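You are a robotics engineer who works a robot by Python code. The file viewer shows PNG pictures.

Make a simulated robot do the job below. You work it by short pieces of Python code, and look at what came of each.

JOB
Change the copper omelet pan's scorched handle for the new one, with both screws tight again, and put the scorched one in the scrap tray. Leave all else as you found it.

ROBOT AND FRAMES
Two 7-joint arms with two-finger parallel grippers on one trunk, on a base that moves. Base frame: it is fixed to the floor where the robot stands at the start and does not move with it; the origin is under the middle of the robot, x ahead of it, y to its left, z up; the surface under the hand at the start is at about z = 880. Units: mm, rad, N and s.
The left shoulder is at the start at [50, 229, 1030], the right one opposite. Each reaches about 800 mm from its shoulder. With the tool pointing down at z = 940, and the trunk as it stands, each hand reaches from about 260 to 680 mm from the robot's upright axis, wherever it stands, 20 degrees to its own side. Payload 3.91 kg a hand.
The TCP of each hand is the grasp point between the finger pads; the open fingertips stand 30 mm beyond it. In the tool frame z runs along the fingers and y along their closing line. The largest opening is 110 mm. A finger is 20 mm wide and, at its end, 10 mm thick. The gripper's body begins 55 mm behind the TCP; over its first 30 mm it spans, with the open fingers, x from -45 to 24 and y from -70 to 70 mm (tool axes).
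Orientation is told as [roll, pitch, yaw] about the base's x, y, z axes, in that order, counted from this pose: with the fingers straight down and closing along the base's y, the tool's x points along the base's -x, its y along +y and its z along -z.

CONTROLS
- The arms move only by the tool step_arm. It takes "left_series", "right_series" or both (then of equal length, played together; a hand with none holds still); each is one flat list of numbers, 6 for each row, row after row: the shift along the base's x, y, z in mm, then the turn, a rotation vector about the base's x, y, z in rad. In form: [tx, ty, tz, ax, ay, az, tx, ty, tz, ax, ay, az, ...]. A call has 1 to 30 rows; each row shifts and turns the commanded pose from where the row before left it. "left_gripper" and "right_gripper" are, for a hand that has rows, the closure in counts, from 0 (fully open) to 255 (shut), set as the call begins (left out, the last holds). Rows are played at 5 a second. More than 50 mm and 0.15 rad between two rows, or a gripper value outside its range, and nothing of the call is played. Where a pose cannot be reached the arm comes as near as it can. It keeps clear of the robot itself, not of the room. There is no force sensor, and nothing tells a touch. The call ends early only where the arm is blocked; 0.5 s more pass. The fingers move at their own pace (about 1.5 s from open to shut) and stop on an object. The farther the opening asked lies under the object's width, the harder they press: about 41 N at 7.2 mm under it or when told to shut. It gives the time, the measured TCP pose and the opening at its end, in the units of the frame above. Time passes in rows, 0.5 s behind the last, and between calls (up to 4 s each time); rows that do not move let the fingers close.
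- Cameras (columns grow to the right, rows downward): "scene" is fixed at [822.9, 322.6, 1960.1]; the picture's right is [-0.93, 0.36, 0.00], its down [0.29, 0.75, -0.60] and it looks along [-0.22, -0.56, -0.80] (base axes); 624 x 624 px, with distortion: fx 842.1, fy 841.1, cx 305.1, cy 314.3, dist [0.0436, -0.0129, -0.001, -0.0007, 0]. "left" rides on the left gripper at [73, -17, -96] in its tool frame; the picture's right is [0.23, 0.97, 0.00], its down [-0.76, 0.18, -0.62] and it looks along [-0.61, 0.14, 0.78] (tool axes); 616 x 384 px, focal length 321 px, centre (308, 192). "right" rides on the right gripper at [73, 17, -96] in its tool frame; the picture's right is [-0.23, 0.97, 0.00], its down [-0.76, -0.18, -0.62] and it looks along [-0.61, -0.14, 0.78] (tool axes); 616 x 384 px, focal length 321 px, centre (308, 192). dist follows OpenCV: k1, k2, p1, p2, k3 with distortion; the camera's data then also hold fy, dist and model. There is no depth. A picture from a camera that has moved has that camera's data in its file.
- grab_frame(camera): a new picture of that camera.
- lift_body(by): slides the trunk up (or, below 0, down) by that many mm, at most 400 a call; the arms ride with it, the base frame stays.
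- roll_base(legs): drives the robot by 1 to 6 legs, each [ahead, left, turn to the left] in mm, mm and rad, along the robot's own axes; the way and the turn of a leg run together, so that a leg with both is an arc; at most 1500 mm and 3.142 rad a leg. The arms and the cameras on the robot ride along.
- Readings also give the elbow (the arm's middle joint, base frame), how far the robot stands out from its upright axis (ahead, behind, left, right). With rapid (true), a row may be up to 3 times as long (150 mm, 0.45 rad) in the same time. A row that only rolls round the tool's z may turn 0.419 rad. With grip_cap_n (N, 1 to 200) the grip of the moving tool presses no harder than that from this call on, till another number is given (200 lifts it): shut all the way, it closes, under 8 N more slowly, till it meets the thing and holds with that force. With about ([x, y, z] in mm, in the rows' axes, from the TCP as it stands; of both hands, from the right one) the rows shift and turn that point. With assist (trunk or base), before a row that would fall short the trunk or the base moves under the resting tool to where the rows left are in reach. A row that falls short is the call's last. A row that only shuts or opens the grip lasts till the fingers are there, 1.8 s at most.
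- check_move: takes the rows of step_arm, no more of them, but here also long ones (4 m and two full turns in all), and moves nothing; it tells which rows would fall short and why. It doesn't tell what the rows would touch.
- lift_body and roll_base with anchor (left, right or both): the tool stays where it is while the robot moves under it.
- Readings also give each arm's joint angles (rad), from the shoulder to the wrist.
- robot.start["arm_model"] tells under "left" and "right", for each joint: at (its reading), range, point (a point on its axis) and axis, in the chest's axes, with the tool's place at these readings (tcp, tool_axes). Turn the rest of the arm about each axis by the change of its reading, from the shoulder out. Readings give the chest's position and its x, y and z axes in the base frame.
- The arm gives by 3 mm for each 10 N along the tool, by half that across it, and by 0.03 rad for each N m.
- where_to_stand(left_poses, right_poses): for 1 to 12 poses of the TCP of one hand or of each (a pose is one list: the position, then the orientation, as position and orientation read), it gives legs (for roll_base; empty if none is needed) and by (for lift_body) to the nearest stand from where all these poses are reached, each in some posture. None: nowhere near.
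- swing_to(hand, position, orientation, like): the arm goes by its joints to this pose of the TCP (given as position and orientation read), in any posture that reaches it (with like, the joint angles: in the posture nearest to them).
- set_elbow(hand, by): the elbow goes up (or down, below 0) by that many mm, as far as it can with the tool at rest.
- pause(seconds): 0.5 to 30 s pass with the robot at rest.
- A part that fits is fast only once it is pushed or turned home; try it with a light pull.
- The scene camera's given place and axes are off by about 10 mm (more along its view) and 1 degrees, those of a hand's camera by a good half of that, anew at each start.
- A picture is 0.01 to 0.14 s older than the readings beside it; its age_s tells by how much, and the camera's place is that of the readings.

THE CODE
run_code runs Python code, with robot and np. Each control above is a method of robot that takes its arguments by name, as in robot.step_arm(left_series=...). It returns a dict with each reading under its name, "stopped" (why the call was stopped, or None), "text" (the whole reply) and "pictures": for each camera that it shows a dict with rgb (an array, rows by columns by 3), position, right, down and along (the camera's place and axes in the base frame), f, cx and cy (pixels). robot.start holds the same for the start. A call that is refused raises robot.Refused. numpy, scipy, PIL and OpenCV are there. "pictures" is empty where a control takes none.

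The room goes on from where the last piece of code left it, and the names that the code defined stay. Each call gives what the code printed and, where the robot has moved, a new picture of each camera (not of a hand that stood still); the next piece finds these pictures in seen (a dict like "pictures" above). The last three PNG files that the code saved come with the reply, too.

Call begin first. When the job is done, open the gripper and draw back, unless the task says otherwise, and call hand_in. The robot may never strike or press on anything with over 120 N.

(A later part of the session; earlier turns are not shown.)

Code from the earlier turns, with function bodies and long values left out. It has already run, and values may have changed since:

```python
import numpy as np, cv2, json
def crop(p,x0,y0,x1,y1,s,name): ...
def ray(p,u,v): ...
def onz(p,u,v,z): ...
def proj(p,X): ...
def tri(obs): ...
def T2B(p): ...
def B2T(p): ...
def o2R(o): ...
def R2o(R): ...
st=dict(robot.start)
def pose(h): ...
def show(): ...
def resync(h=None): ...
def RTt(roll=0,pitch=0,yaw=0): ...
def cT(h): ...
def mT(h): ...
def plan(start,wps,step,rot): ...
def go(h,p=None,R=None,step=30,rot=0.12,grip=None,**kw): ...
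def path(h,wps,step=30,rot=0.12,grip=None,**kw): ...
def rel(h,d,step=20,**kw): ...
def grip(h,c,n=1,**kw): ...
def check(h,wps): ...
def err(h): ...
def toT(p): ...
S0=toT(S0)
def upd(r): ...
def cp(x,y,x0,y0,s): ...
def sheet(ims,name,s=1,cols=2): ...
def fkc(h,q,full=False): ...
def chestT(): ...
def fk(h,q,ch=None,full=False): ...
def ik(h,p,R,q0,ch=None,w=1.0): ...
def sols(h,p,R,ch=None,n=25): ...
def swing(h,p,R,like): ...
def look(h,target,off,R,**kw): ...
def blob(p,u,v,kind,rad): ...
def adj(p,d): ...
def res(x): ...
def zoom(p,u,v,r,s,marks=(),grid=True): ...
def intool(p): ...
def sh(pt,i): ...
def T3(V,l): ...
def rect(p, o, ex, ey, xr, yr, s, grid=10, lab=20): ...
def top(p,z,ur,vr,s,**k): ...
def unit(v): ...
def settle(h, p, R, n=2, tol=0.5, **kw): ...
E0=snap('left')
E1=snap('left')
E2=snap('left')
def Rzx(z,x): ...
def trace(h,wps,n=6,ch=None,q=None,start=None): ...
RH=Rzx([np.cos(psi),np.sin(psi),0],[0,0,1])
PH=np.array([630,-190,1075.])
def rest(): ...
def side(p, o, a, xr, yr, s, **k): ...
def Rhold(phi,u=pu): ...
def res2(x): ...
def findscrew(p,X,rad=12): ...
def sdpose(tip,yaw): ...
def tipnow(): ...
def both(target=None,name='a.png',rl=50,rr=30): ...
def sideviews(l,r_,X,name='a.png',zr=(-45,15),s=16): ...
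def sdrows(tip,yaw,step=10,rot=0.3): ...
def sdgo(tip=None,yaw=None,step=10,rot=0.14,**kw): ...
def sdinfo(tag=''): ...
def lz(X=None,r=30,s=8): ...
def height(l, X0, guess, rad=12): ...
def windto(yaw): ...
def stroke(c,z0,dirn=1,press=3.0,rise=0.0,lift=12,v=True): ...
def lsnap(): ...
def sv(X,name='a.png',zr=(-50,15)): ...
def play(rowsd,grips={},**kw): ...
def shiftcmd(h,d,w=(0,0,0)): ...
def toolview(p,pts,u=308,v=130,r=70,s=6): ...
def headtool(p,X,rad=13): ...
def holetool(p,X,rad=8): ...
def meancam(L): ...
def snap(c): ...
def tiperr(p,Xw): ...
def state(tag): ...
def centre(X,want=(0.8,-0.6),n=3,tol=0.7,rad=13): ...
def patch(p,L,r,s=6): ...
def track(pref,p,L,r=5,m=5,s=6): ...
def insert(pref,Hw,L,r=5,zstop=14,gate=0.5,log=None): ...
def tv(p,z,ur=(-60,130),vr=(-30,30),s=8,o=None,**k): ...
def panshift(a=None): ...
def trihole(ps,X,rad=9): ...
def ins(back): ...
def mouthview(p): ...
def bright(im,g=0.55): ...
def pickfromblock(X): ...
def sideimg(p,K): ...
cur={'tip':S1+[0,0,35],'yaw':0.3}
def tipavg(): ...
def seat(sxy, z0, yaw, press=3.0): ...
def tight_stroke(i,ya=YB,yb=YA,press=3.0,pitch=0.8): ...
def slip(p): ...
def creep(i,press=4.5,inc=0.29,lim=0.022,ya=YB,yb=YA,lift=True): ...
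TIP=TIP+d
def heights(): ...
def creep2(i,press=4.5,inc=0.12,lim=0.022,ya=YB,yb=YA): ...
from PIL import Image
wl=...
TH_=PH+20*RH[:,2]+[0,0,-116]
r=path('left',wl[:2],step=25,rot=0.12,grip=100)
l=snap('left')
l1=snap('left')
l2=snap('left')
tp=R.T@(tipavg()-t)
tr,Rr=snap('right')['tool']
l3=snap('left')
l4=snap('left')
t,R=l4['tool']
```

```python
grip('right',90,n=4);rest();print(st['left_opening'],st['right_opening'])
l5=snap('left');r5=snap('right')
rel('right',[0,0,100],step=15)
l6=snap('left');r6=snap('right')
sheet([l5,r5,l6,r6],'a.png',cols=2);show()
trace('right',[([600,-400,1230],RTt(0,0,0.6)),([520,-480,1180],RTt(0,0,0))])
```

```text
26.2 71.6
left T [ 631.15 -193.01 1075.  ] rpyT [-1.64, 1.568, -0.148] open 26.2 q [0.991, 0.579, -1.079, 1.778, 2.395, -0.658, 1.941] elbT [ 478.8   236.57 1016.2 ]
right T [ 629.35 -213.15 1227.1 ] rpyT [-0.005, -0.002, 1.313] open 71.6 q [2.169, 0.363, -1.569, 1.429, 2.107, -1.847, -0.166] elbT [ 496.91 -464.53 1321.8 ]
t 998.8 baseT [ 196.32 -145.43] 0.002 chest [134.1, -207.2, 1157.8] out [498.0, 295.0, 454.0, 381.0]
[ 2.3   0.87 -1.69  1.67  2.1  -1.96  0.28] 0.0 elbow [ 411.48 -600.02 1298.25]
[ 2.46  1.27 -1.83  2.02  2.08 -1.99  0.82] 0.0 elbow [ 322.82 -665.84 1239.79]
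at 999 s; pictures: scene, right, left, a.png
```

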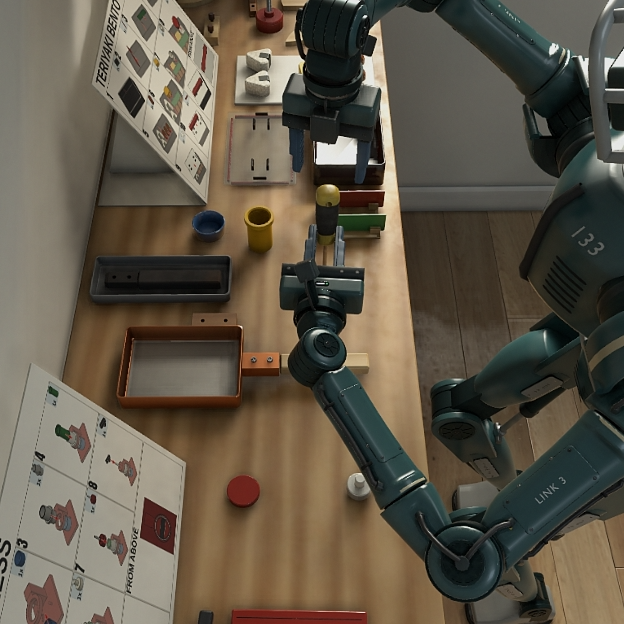

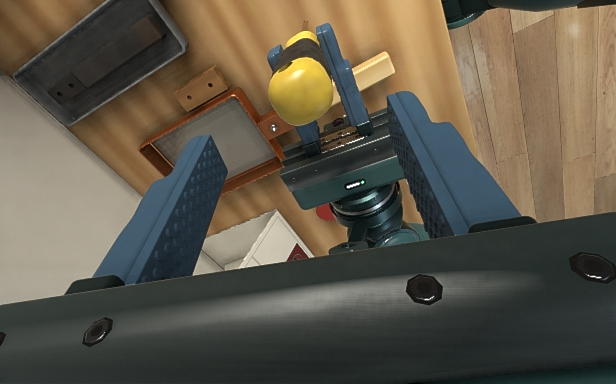

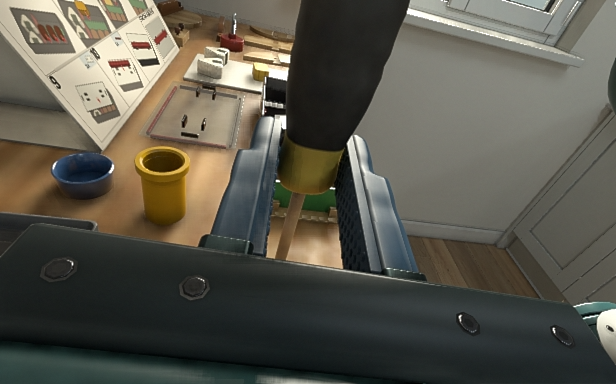

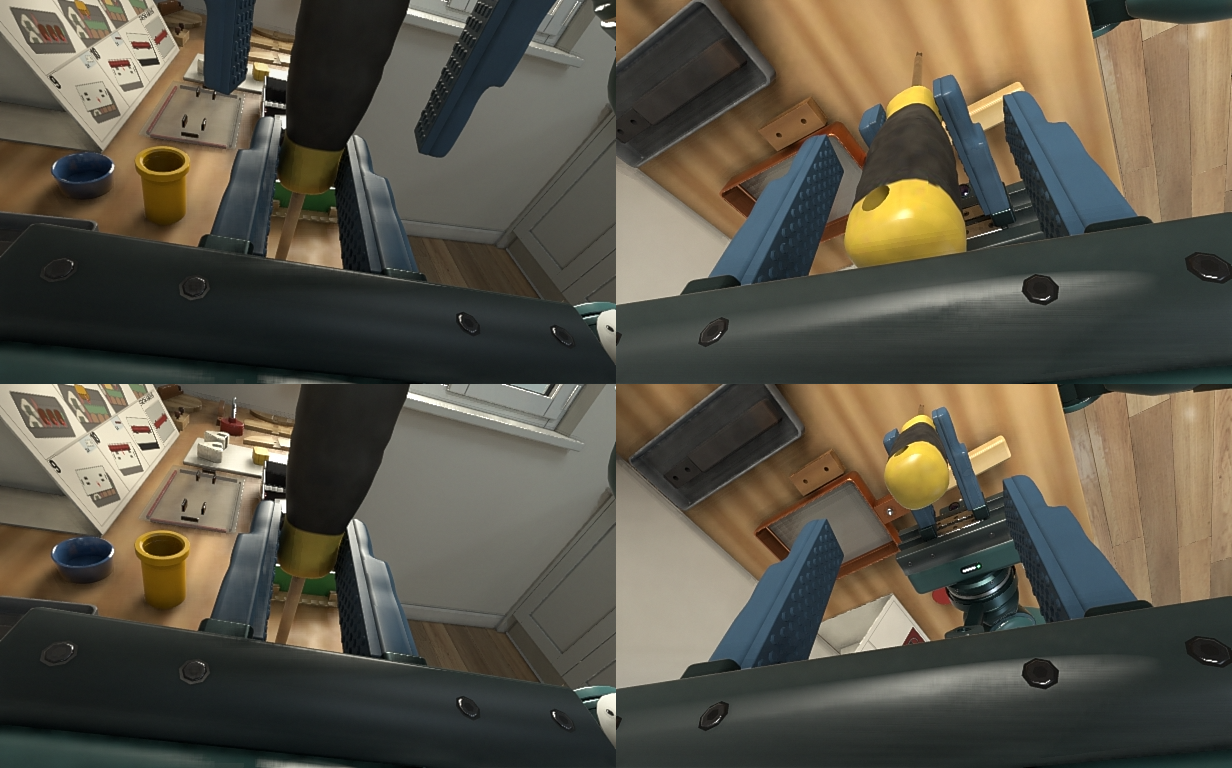

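```python
path('right',[([610,-400,1230],RTt(0,0,0.6)),([570,-480,1190],RTt(0,0,0.0))],step=30)
RP=RTt(0,0.066,0.205)
r=go('left',[610,-200,1075],RP,step=20,rot=0.09);print(r['stopped'],st['left_opening'])
r=path('left',[([600,-248,1020],RP),([600,-248,950],RP)],step=15);print(r['stopped'])
show();print(err('left'))
l7=snap('left');sheet([l7,E1],'a.png',cols=2)
```

```text
None 26.2
None
left T [ 598.94 -246.97  948.7 ] rpyT [0.0, 0.063, 0.203] open 26.2 q [1.592, -0.045, -1.662, 1.414, 1.669, -1.478, 1.653] elbT [ 556.04   47.56 1165.4 ]
right T [ 568.22 -480.15 1188.7 ] rpyT [0.002, -0.002, -0.002] open 71.6 q [2.494, 1.141, -1.967, 1.841, 2.049, -1.906, 0.71] elbT [ 343.15 -650.42 1270.8 ]
t 1009.0 baseT [ 196.32 -145.43] 0.002 chest [134.3, -208.0, 1159.7] out [454.0, 295.0, 295.0, 571.0]
(array([-1.02,  1.  , -1.3 ]), [0.0005, -0.0026, -0.002])
at 1009 s; pictures: scene, right, left, a.png
```

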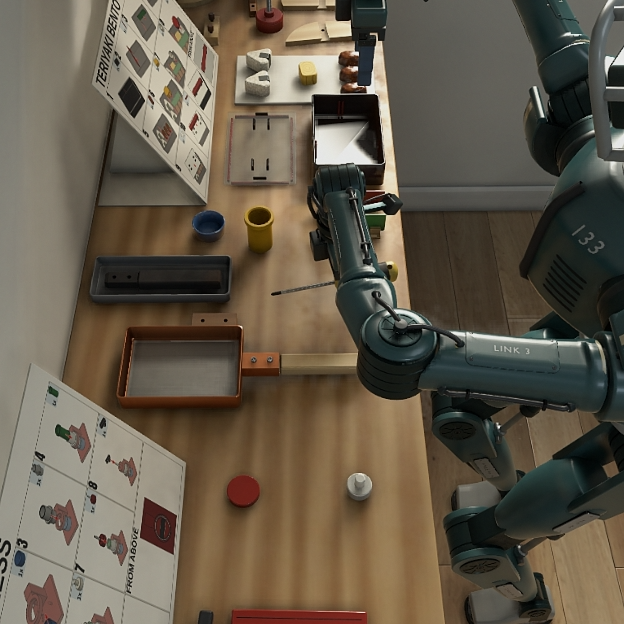

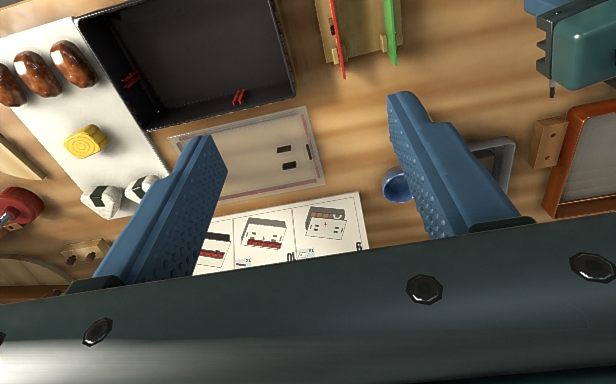

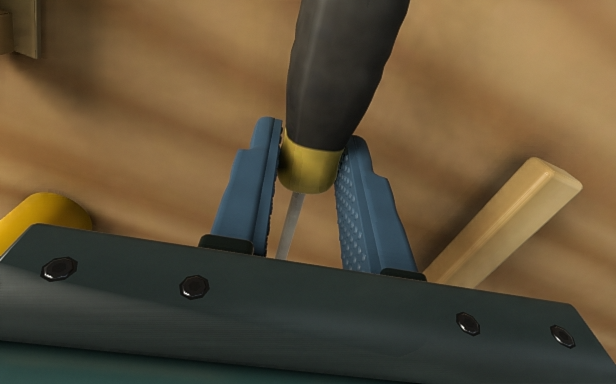

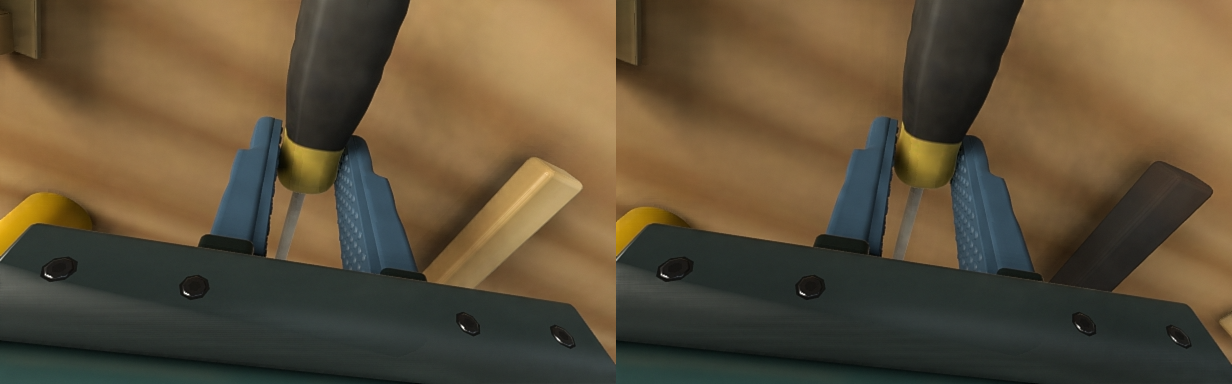

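```python
go('left',[600,-248,922],RP,step=8)
for z in (918,916,915,914,913,912,911):
    go('left',[600,-248,z],RP,step=2);t,R=snap('left')['tool'];e=err('left');print(z,np.round(t,1),e)
    if t[2]-z>1.0 and z<=915: break
l8=snap('left');sheet([l8,E0],'a.png',cols=2)
```

```text
918 [ 601.9 -246.7  917.9] (array([ 2.08,  1.  , -1.2 ]), [0.0003, -0.0017, -0.001])
916 [ 600.9 -247.1  916.8] (array([-0.04,  0.09, -0.3 ]), [0.0003, -0.0017, -0.001])
915 [ 602.5 -247.2  915.5] (array([1.48, 0.88, 0.6 ]), [0.0003, -0.0017, -0.001])
914 [ 601.  -247.3  914. ] (array([ 0.38,  0.68, -0.6 ]), [0.0003, -0.0017, -0.001])
913 [ 601.  -247.4  913.9] (array([0.42, 0.59, 0.3 ]), [0.0003, -0.0017, -0.001])
912 [ 601.6 -247.7  912.9] (array([1.54, 0.16, 0.4 ]), [0.0003, -0.0017, -0.001])
911 [ 601.6 -247.6  912.8] (array([1.64, 0.19, 1.3 ]), [-0.0001, 0.0003, -0.001])
at 1014 s; pictures: scene, left, a.png
```

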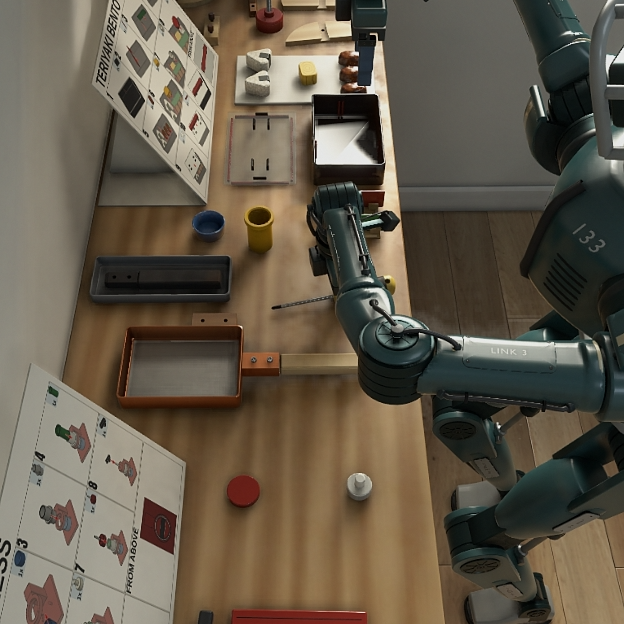

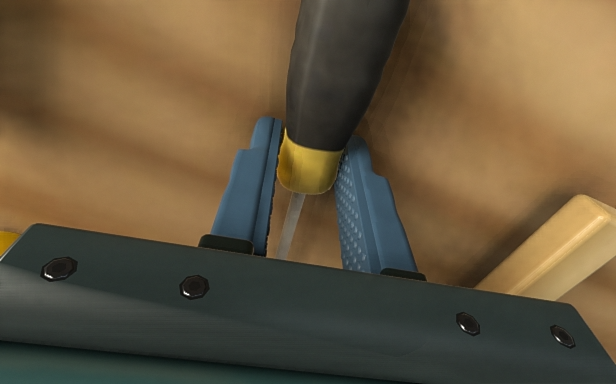

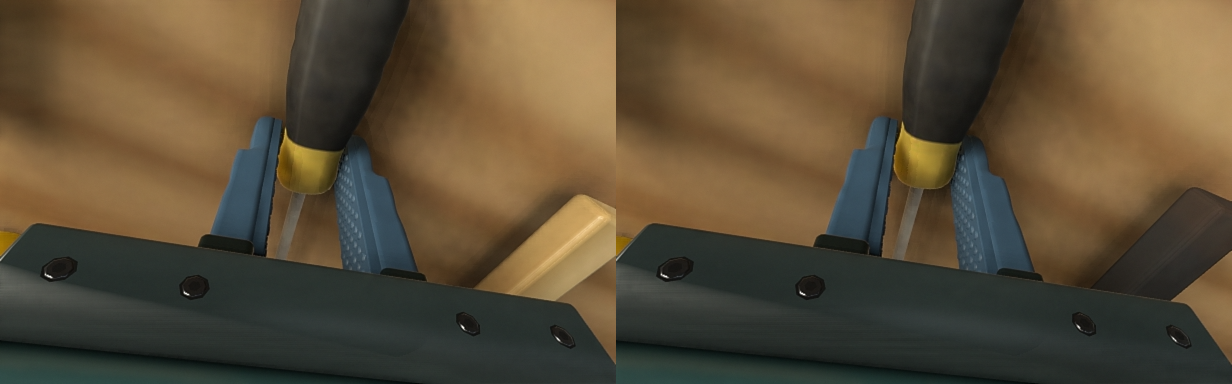

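```python
go('left',[600,-248,912],RP,step=2)
grip('left',176,n=3);rest();la=snap('left');print(st['left_opening'])
grip('left',110,n=3);rest();lb=snap('left');print(st['left_opening'])
go('left',[600,-248,940],RP,step=8);lc=snap('left')
go('left',[600,-245,1060],RP,step=25);ld=snap('left')
sheet([la,lb,lc,ld],'a.png',cols=2);show()
```

```text
34.0
62.9
left T [ 599.64 -247.98 1059.  ] rpyT [-0.001, 0.066, 0.204] open 62.9 q [1.758, -0.047, -1.513, 1.375, 1.812, -1.648, 1.642] elbT [ 552.7    48.76 1222.8 ]
right T [ 568.35 -480.21 1188.4 ] rpyT [0.002, -0.002, -0.002] open 71.6 q [2.489, 1.147, -1.97, 1.848, 2.046, -1.899, 0.71] elbT [ 345.41 -651.6  1272.8 ]
t 1020.4 baseT [ 196.32 -145.43] 0.002 chest [134.1, -206.7, 1162.3] out [454.0, 295.0, 295.0, 572.0]
at 1020 s; pictures: scene, left, a.png
```

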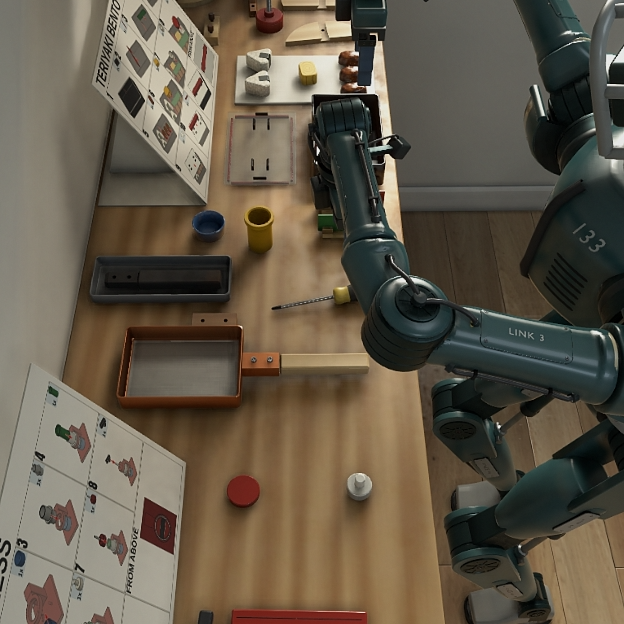

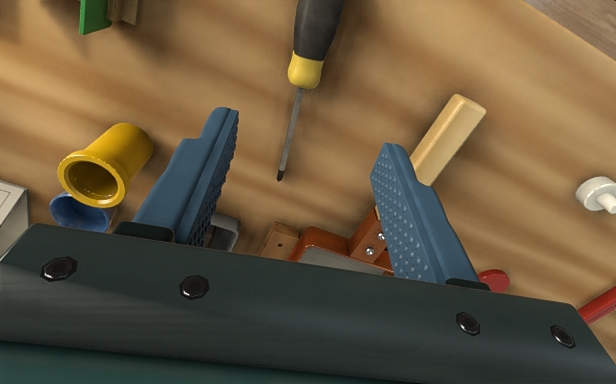

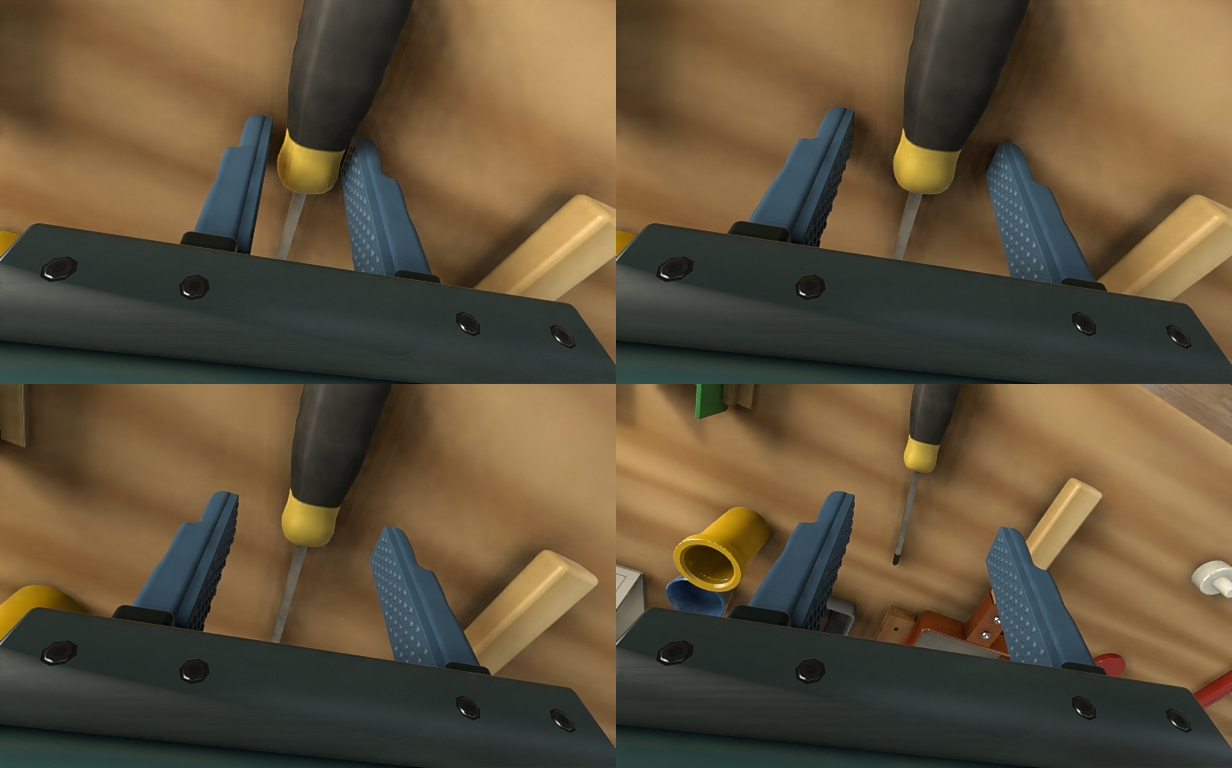

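```python
path('left',[([600,-200,1130],RTt(0,0,0.1)),([590,20,1150],RTt(0,0,0))],step=30,grip=0)
go('right',[590,-380,1170],RTt(0,0,0),step=30,grip=0)
r=upd(robot.roll_base(legs=[[-170,40,0]]));print(r['stopped']);resync();rest();show()
SF=snap('scene');print(panshift())
sheet([S0,SF],'a.png',s=1.25,cols=2)
d=np.abs(cv2.GaussianBlur(S0['rgb'].astype('f4'),(0,0),1)-cv2.GaussianBlur(SF['rgb'].astype('f4'),(0,0),1)).max(2)
Image.fromarray(np.clip(d*4,0,255).astype('u1')).resize((1000,1000)).save('b.png')
```

```text
None
left T [ 418.39   60.8  1148.3 ] rpyT [-0.004, -0.003, -0.003] open 109.8 q [1.981, 0.763, -1.487, 1.89, 1.976, -1.813, 1.187] elbT [ 292.39  321.5  1259.1 ]
right T [ 414.59 -341.9  1167.7 ] rpyT [0.002, -0.002, -0.004] open 109.9 q [2.393, 0.906, -1.948, 1.885, 2.121, -1.7, 0.925] elbT [ 221.07 -567.71 1307.5 ]
t 1026.5 baseT [  25.06 -105.45] 0.001 chest [-14.1, -109.7, 1160.5] out [437.0, 295.0, 490.0, 531.0]
[(-1.5, -4.0, 0.95), (0.75, -3.75, 0.96)]
at 1026 s; pictures: scene, right, left, a.png, b.png
```

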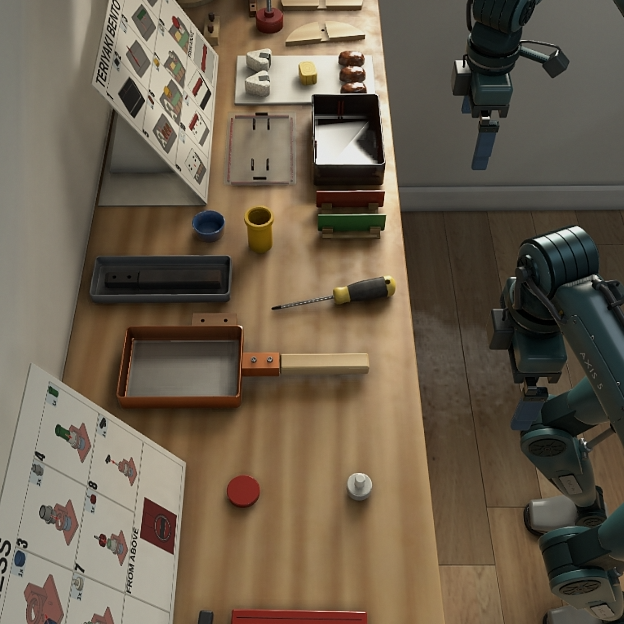

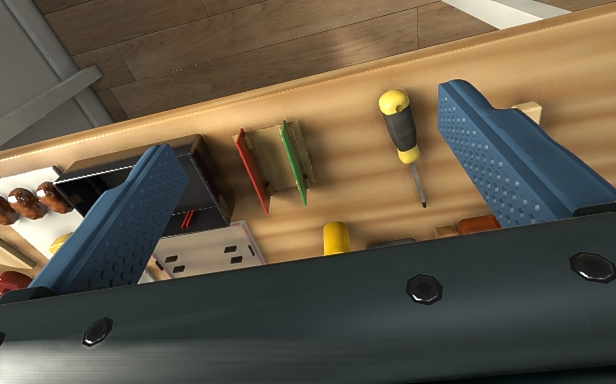

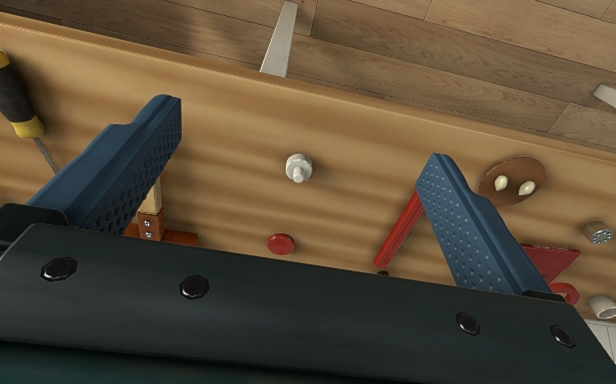

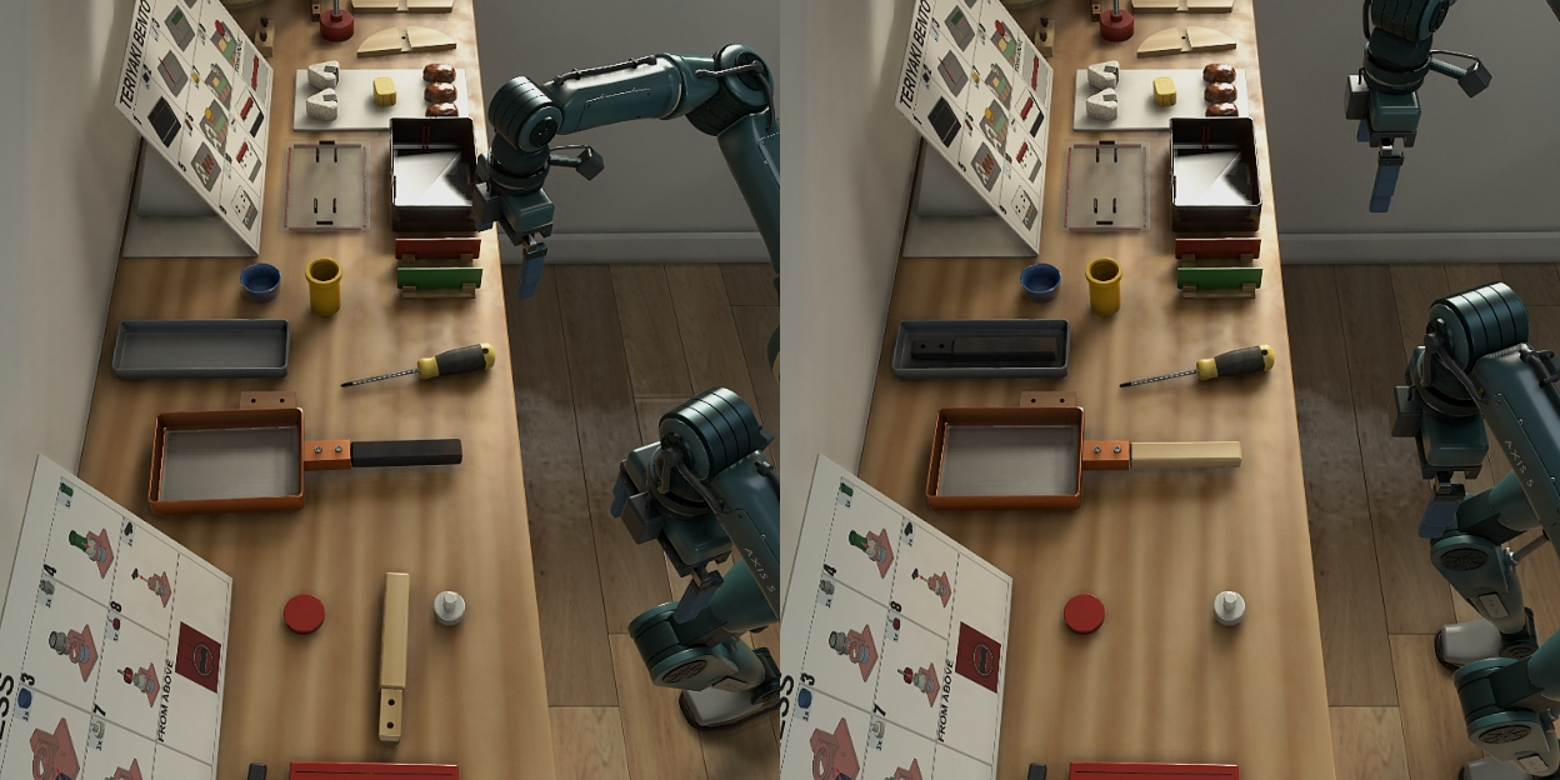

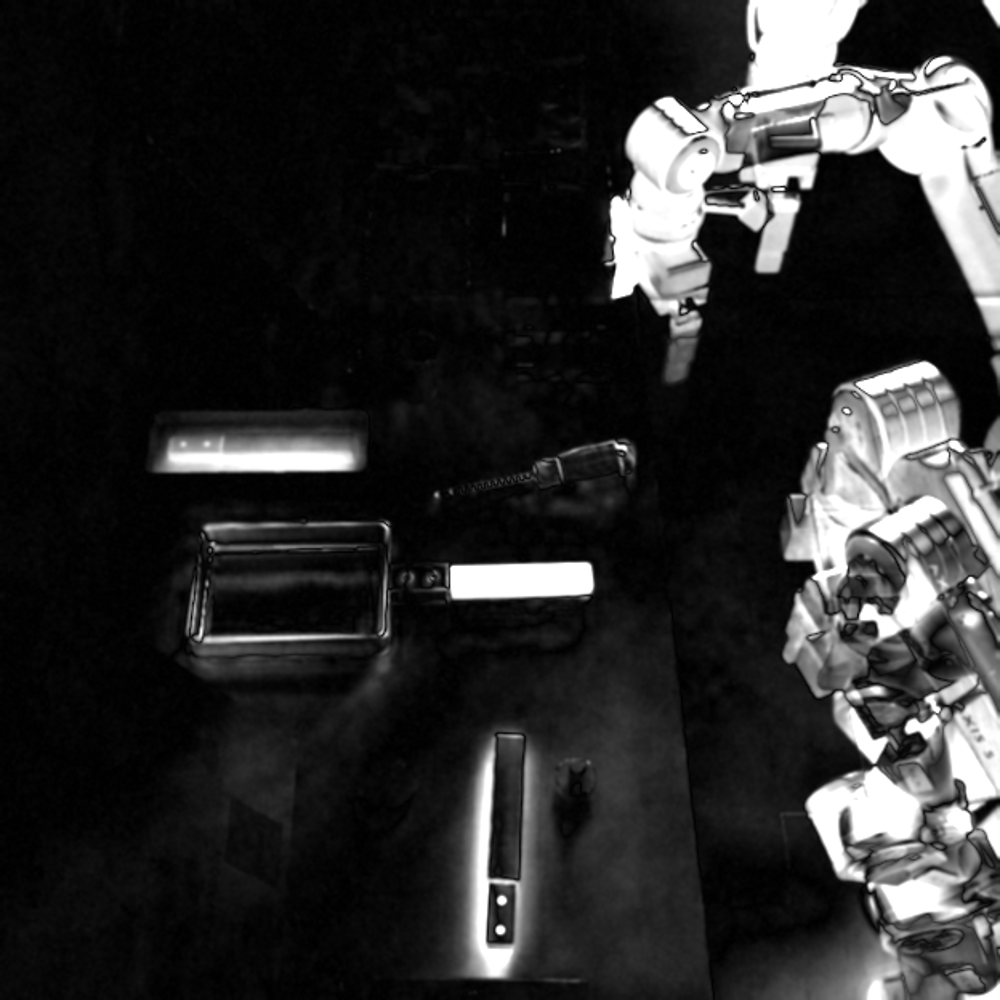

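Request:
hand_in()

```text
Handed in.
```

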